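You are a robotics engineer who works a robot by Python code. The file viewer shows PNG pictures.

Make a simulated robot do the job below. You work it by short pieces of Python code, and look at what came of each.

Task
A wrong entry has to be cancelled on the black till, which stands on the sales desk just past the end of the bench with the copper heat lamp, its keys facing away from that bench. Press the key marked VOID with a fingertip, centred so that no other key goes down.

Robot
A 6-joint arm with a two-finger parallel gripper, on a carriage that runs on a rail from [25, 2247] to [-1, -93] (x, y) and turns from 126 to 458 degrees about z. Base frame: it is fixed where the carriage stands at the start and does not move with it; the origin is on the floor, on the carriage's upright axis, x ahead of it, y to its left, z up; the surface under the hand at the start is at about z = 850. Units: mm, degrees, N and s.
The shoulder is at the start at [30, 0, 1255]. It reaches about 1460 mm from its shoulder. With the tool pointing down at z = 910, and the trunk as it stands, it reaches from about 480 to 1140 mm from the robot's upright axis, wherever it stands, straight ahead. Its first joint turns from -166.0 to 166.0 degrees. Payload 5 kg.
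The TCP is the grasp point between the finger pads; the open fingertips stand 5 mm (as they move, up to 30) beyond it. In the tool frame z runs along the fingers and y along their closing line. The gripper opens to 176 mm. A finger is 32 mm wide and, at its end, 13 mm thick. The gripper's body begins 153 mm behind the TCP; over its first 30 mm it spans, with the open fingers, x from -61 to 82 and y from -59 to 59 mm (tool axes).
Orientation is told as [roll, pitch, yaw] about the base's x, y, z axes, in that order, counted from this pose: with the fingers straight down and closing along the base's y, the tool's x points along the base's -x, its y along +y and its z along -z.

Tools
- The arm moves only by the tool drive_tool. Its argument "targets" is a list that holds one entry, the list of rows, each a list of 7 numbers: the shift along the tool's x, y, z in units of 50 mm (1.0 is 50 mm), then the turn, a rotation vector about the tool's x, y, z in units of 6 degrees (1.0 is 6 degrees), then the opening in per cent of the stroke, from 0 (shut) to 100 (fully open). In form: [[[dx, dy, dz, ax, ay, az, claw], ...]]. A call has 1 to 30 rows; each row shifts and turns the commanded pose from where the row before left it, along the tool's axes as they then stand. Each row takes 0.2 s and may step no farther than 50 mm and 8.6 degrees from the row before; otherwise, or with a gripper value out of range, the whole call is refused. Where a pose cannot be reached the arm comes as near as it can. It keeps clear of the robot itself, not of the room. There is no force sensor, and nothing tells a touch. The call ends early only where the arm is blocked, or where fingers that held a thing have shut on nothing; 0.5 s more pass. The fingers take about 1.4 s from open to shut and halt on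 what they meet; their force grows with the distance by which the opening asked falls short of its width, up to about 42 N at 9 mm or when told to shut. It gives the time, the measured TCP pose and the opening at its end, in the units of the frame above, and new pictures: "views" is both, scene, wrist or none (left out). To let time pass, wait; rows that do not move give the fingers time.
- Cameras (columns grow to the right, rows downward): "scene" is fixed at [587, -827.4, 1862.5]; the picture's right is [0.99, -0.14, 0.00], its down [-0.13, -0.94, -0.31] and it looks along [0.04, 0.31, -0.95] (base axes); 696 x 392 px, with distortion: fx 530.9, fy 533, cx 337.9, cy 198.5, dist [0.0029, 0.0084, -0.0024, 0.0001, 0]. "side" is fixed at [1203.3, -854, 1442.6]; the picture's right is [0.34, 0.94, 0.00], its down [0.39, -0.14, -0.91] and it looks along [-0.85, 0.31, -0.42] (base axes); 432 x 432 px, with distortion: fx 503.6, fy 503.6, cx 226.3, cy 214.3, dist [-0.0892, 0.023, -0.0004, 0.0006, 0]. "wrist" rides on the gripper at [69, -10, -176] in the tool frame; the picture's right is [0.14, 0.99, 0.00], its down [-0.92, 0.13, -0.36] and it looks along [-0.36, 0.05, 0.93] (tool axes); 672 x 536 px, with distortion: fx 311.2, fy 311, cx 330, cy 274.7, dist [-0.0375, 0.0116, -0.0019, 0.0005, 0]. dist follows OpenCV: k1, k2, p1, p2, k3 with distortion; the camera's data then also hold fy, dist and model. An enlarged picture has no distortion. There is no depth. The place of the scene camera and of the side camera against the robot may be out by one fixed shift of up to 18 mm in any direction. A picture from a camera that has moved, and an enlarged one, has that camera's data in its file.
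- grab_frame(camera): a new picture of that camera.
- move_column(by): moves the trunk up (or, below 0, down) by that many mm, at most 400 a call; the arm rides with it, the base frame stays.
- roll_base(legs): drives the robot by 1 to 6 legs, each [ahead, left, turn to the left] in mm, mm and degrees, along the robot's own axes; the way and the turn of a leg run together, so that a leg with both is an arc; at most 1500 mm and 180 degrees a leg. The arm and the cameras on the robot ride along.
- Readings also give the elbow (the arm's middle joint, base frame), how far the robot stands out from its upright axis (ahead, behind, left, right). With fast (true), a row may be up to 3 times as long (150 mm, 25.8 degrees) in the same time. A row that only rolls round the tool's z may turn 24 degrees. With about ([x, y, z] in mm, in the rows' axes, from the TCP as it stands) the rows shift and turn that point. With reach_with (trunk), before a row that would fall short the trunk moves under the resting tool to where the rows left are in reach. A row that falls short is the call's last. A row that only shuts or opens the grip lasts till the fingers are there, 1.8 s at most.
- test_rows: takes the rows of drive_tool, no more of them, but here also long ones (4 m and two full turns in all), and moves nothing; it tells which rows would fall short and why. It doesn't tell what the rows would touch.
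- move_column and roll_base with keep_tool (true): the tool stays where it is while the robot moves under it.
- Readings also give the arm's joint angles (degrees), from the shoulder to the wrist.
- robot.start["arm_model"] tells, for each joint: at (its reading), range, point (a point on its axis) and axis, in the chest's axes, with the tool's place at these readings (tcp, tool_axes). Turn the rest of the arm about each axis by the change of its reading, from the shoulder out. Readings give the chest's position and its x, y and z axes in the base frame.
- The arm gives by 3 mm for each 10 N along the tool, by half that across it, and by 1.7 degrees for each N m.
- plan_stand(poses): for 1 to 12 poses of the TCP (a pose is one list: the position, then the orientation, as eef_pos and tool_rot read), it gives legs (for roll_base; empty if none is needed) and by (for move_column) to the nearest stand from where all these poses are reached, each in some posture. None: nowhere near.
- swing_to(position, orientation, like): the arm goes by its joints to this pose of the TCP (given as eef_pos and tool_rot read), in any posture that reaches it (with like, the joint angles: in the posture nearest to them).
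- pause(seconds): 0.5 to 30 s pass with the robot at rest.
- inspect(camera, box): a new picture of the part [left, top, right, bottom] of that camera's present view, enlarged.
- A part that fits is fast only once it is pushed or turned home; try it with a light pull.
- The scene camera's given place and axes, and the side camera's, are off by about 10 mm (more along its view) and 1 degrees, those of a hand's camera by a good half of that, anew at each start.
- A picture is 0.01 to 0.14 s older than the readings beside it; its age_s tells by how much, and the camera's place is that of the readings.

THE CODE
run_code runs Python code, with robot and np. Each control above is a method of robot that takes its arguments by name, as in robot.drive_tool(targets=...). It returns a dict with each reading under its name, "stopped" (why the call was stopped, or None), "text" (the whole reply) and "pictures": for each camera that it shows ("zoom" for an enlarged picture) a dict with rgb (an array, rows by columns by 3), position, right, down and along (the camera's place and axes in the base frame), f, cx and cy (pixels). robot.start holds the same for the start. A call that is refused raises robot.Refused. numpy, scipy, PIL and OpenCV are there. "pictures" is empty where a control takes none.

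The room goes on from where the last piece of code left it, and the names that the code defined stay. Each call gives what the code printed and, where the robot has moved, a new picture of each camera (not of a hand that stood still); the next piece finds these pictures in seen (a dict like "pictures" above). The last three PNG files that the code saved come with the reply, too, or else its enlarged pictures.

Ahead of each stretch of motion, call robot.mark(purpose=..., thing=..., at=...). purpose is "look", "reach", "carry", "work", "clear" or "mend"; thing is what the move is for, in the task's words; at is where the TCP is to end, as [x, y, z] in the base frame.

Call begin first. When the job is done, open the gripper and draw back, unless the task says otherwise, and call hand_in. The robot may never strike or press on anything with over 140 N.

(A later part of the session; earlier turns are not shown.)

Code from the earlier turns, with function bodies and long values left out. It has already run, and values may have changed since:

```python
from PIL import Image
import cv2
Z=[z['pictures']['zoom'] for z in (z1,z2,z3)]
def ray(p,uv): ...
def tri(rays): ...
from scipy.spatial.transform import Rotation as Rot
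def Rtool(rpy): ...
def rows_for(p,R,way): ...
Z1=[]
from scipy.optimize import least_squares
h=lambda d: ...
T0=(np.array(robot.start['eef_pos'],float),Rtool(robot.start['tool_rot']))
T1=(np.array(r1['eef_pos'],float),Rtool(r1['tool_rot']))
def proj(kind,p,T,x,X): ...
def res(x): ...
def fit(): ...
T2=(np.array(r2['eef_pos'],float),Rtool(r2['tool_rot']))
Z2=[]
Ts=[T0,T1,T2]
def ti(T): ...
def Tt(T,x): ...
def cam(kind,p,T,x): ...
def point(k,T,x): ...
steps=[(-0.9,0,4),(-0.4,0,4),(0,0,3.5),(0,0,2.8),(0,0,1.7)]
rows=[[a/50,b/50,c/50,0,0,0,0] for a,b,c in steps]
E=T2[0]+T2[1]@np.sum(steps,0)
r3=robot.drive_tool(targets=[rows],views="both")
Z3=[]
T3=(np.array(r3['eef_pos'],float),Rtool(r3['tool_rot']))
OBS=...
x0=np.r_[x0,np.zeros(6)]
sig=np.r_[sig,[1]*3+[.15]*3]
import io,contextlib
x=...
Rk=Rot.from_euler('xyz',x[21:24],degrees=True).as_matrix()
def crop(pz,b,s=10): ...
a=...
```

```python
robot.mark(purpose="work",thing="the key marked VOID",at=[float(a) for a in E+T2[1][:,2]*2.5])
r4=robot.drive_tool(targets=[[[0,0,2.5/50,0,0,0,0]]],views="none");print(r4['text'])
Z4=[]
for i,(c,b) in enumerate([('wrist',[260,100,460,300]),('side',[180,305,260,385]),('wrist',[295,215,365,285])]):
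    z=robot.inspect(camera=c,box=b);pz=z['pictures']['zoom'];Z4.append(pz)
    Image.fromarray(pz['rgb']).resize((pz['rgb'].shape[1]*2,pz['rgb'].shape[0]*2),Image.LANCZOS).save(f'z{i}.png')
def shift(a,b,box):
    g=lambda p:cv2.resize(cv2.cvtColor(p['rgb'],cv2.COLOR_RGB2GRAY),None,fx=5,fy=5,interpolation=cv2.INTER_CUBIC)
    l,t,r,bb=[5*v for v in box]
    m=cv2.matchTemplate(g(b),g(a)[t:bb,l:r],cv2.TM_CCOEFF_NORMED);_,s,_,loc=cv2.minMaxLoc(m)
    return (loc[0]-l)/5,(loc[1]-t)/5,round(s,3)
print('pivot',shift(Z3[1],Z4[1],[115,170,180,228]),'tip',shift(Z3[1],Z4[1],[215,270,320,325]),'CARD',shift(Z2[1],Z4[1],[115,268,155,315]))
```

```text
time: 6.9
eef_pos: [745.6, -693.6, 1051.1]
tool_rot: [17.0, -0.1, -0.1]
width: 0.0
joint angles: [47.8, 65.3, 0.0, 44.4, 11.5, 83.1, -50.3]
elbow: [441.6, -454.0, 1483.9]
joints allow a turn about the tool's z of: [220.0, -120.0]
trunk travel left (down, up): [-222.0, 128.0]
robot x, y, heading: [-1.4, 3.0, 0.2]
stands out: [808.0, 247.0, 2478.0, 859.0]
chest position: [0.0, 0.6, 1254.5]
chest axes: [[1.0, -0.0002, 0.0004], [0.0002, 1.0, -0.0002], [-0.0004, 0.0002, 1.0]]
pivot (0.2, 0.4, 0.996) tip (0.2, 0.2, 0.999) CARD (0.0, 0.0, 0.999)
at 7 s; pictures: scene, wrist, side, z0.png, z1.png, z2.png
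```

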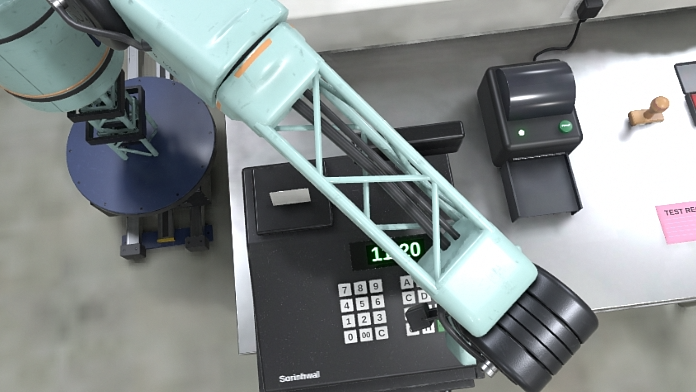

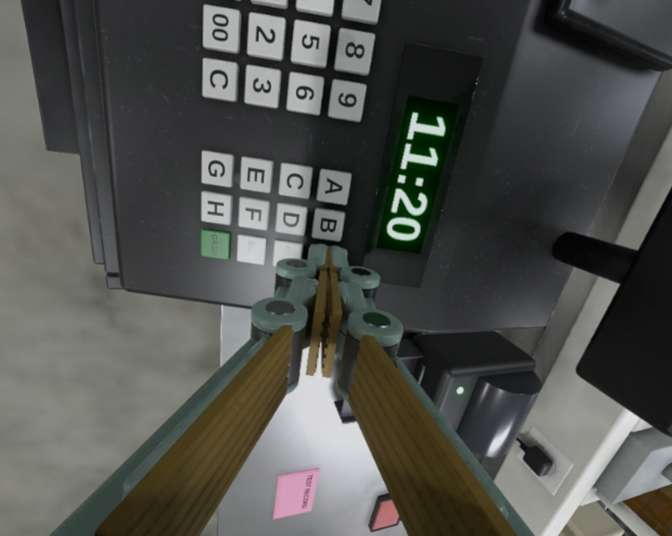

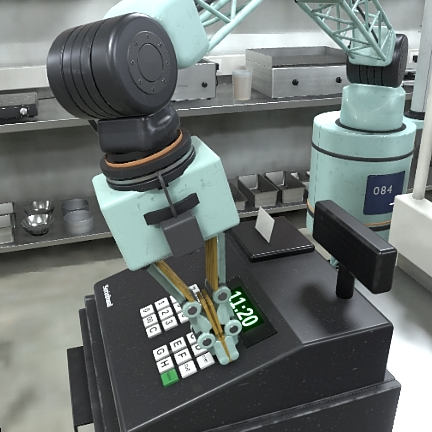

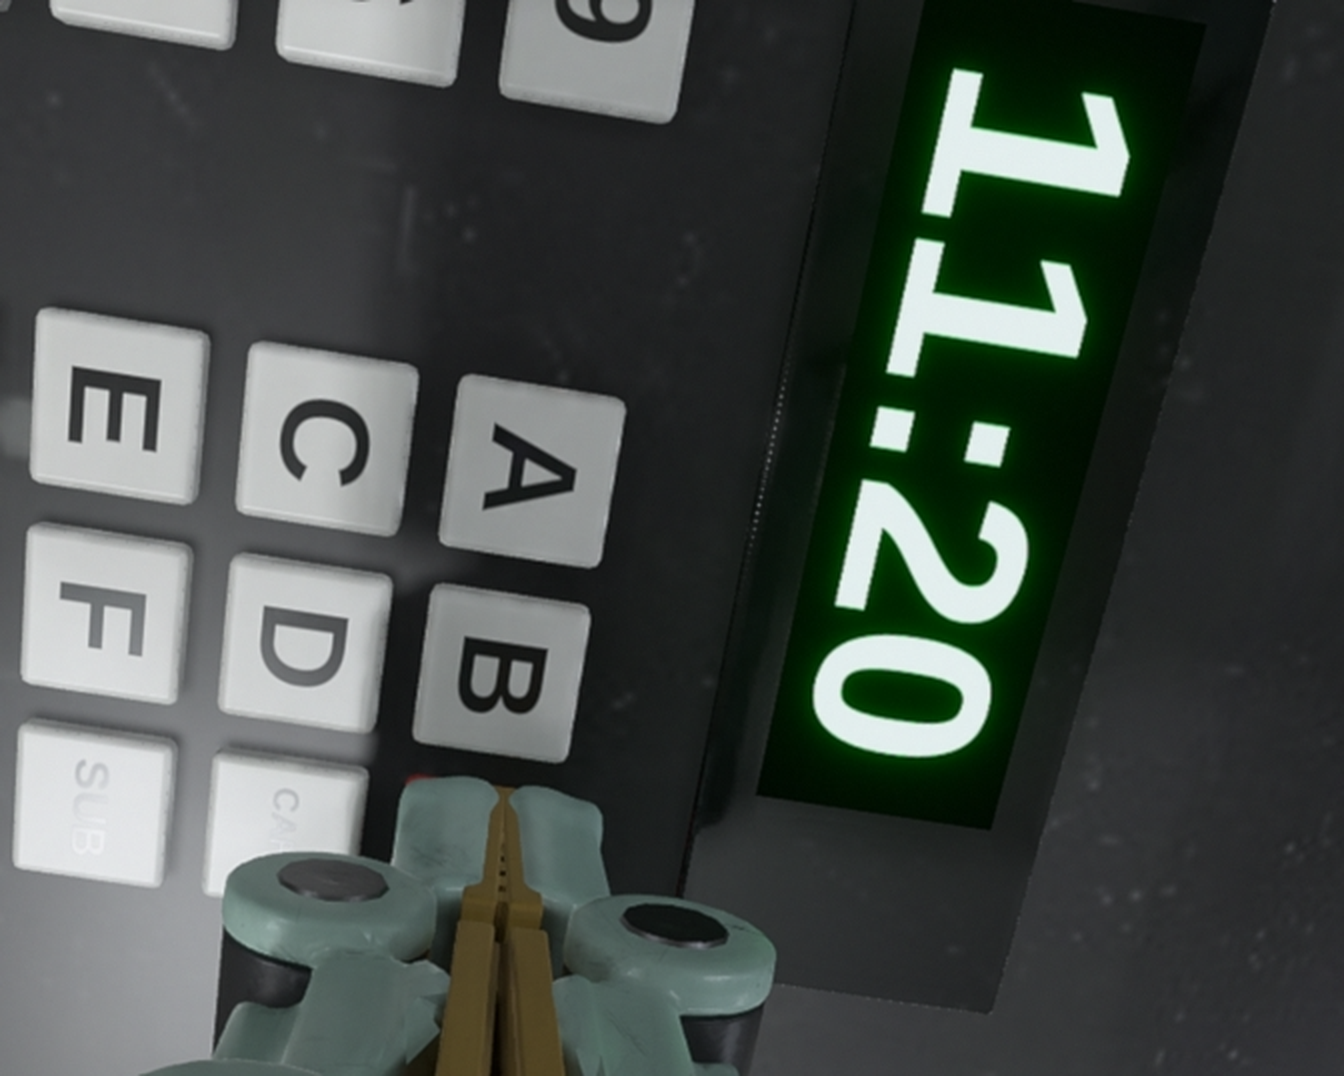

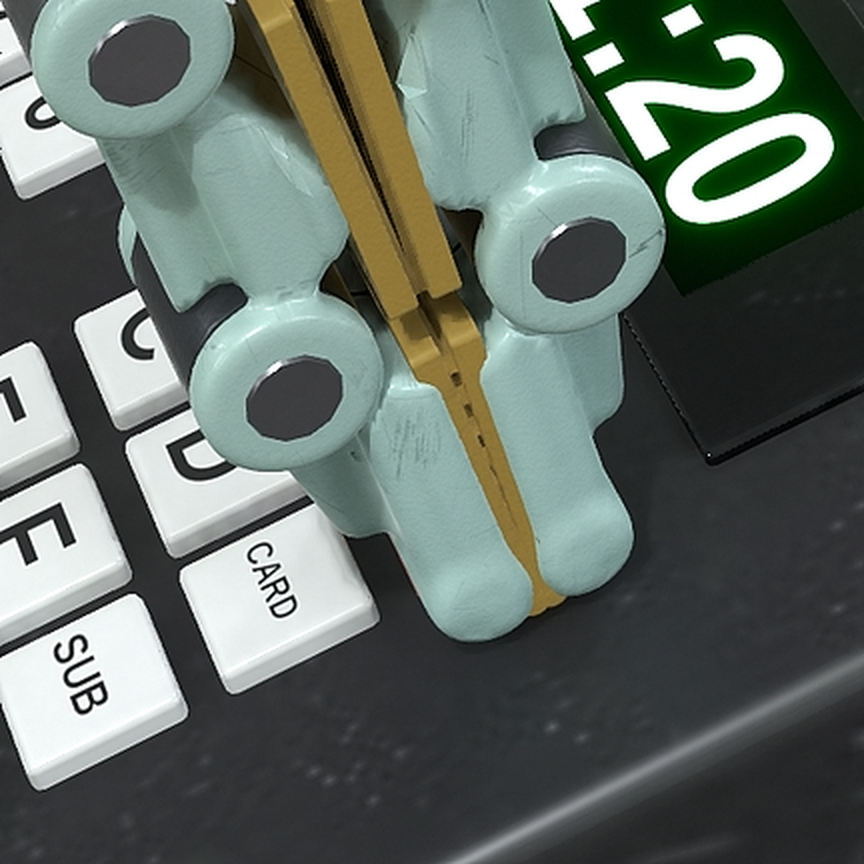

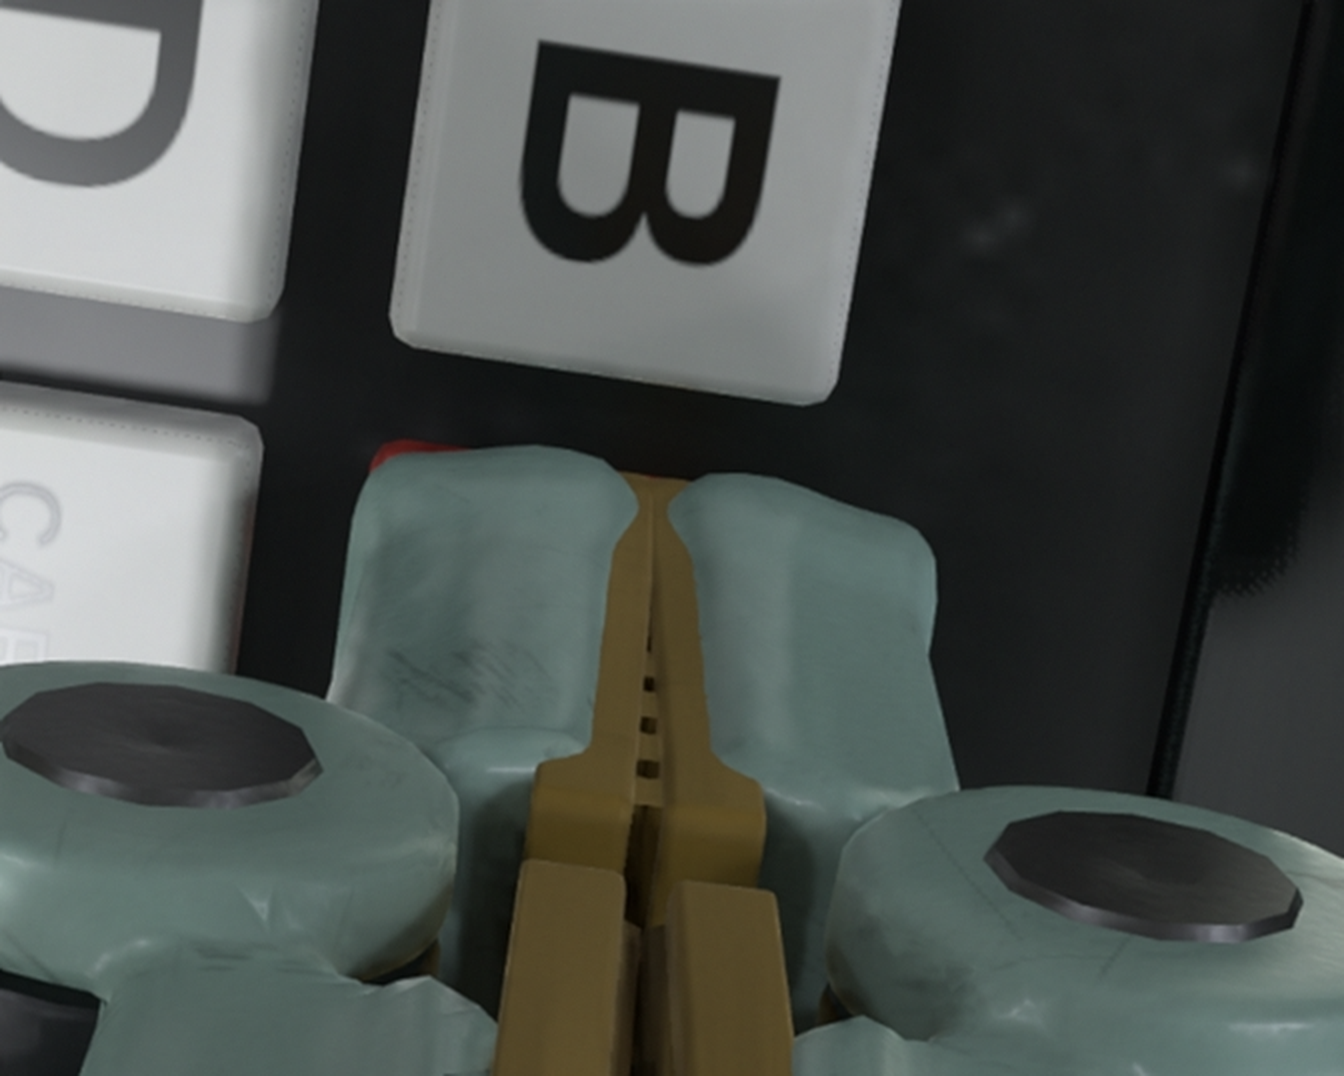

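```python
def rectify(kind,pz,T,c,half=9,sc=12):
    g=np.arange(-half*sc,half*sc+1)/sc
    cs=[(-half,-half),(half,-half),(half,half),(-half,half)]
    src=np.float32([proj(kind,pz,T,x,c+Rk@np.array([a,-b,0])) for a,b in cs])
    dst=np.float32([((a+half)*sc,(b+half)*sc) for a,b in cs])
    return cv2.warpPerspective(cv2.cvtColor(pz['rgb'],cv2.COLOR_RGB2GRAY),cv2.getPerspectiveTransform(src,dst),(len(g),len(g)),flags=cv2.INTER_CUBIC)
def refine(kind,pz,T,keys):
    o={}
    for k in keys:
        c=point(k,T,x)
        ref=rectify('wrist',Z1[0],T1,c,7);im=rectify(kind,pz,T,c,9)
        _,s,_,loc=cv2.minMaxLoc(cv2.matchTemplate(im,ref,cv2.TM_CCOEFF_NORMED))
        dd=(np.array(loc)-24)/12
        if s>.7:o[k]=tuple(proj(kind,pz,T,x,c+Rk@np.array([dd[0],-dd[1],0])))
    return o
ks=['A','B','C','D','E','F','G','H','CARD','SUB']
OBS[1]=('side',Z[1],T0,refine('side',Z[1],T0,ks),.5)
OBS[2]=('wrist',Z[2],T0,refine('wrist',Z[2],T0,ks),.7)
OBS.append(('side',Z2[1],T2,refine('side',Z2[1],T2,['D','CARD','SUB']),.5))
print([len(o[3]) for o in OBS])
S=least_squares(res,x,loss='soft_l1');x=S.x;cov=np.linalg.inv(S.jac.T@S.jac)
def rel(x):
    Rk=Rot.from_euler('xyz',x[21:24],degrees=True).as_matrix()
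    return Rk.T@((point('tip+',T3,x)+point('tip-',T3,x))/2-x[18:21])
print(S.cost,rel(x),np.std([rel(s) for s in np.random.multivariate_normal(x,cov,300)],0),x[18:32])
```

```text
[20, 10, 10, 15, 12, 3, 4, 13, 3, 10, 3, 3]
29.505480022998146 [ 5.81  2.48 -2.51] [0.23 0.11 0.59] [ 739.99 -688.1  1026.31   17.44    0.04   -0.55   23.88    0.03   16.88   16.92  -18.18   27.44   15.48    4.73]
at 7 s; pictures: none, as the robot has not moved
```

```python
steps=[(0,0,-9,0),(0,0,-16,0),(2,2,-22,0),(5,5,-24,20),(7,7,-20,40),(7,7,-15,60),(5,5,-10,80),(3,3,-6,100),(1,1,-3,100)]
rows=[[a/50,b/50,c/50,0,0,0,g] for a,b,c,g in steps]
F=np.array(r4['eef_pos'])+T3[1]@(np.sum(steps,0)[:3]+[0,0,6.5])
t=robot.test_rows(targets=[rows]);print(t['text'],F)
if 'every row is in reach' in t['text']:
    robot.mark(purpose="clear",thing="the key marked VOID",at=[float(a) for a in F])
    r5=robot.drive_tool(targets=[rows],views="both");print(r5['text'])
    for i,(c,b) in enumerate([('side',[145,270,285,405]),('wrist',[220,130,440,310])]):
        pz=robot.inspect(camera=c,box=b)['pictures']['zoom'];Image.fromarray(pz['rgb']).save(f'f{i}.png')
```

```text
every row is in reach [ 715.38 -699.5  1173.14]
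time: 9.2
eef_pos: [717.3, -698.3, 1172.2]
tool_rot: [17.1, -0.2, -0.1]
width: 175.9
joint angles: [49.2, 59.4, 0.0, 42.8, 11.2, 90.7, -50.3]
elbow: [412.8, -439.2, 1546.4]
joints allow a turn about the tool's z of: [220.0, -120.0]
trunk travel left (down, up): [-222.0, 128.0]
robot x, y, heading: [-1.4, 3.0, 0.2]
stands out: [778.0, 247.0, 2478.0, 862.0]
chest position: [0.3, 0.2, 1254.4]
chest axes: [[1.0, 0.0, 0.0001], [0.0, 1.0, 0.0001], [-0.0001, -0.0001, 1.0]]
at 9 s; pictures: scene, wrist, side, f0.png, f1.png
```

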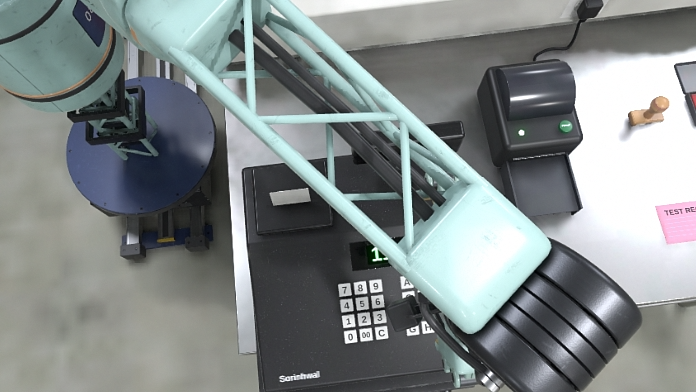

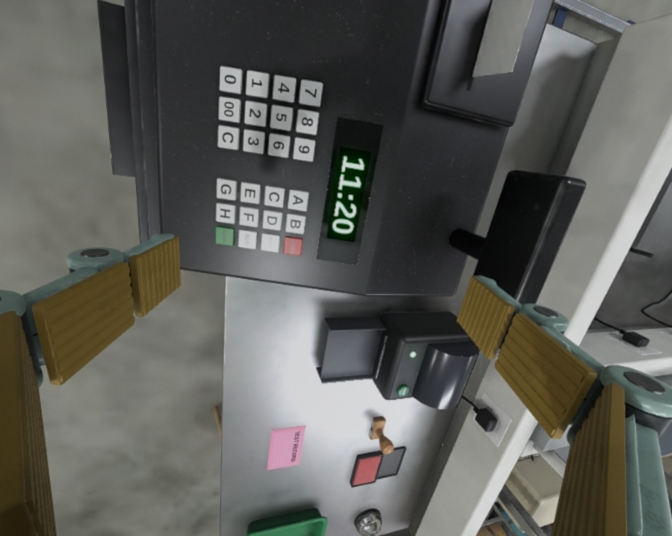

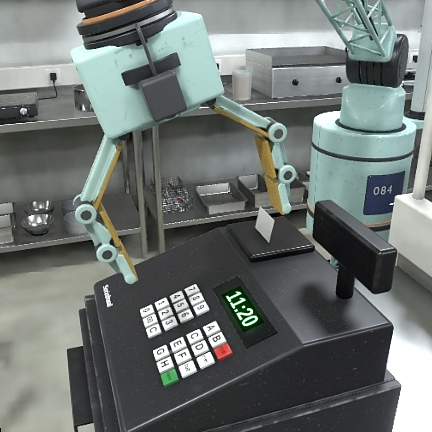

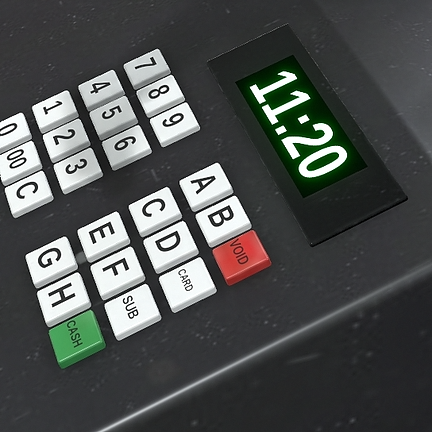

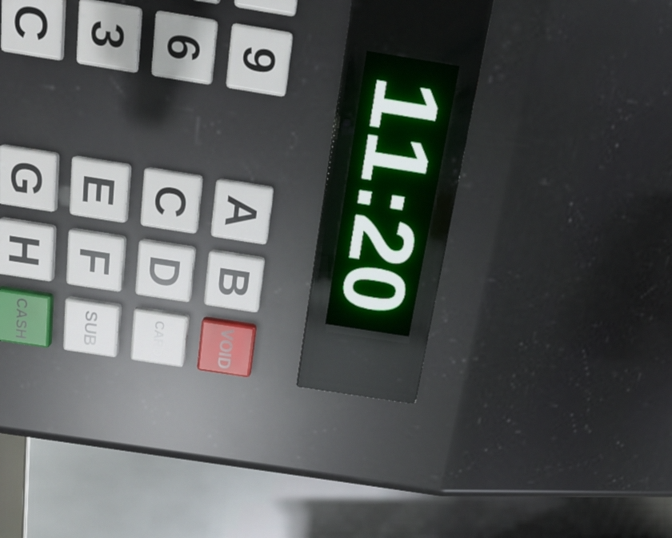

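Request:
hand_in()

```text
Handed in.
```

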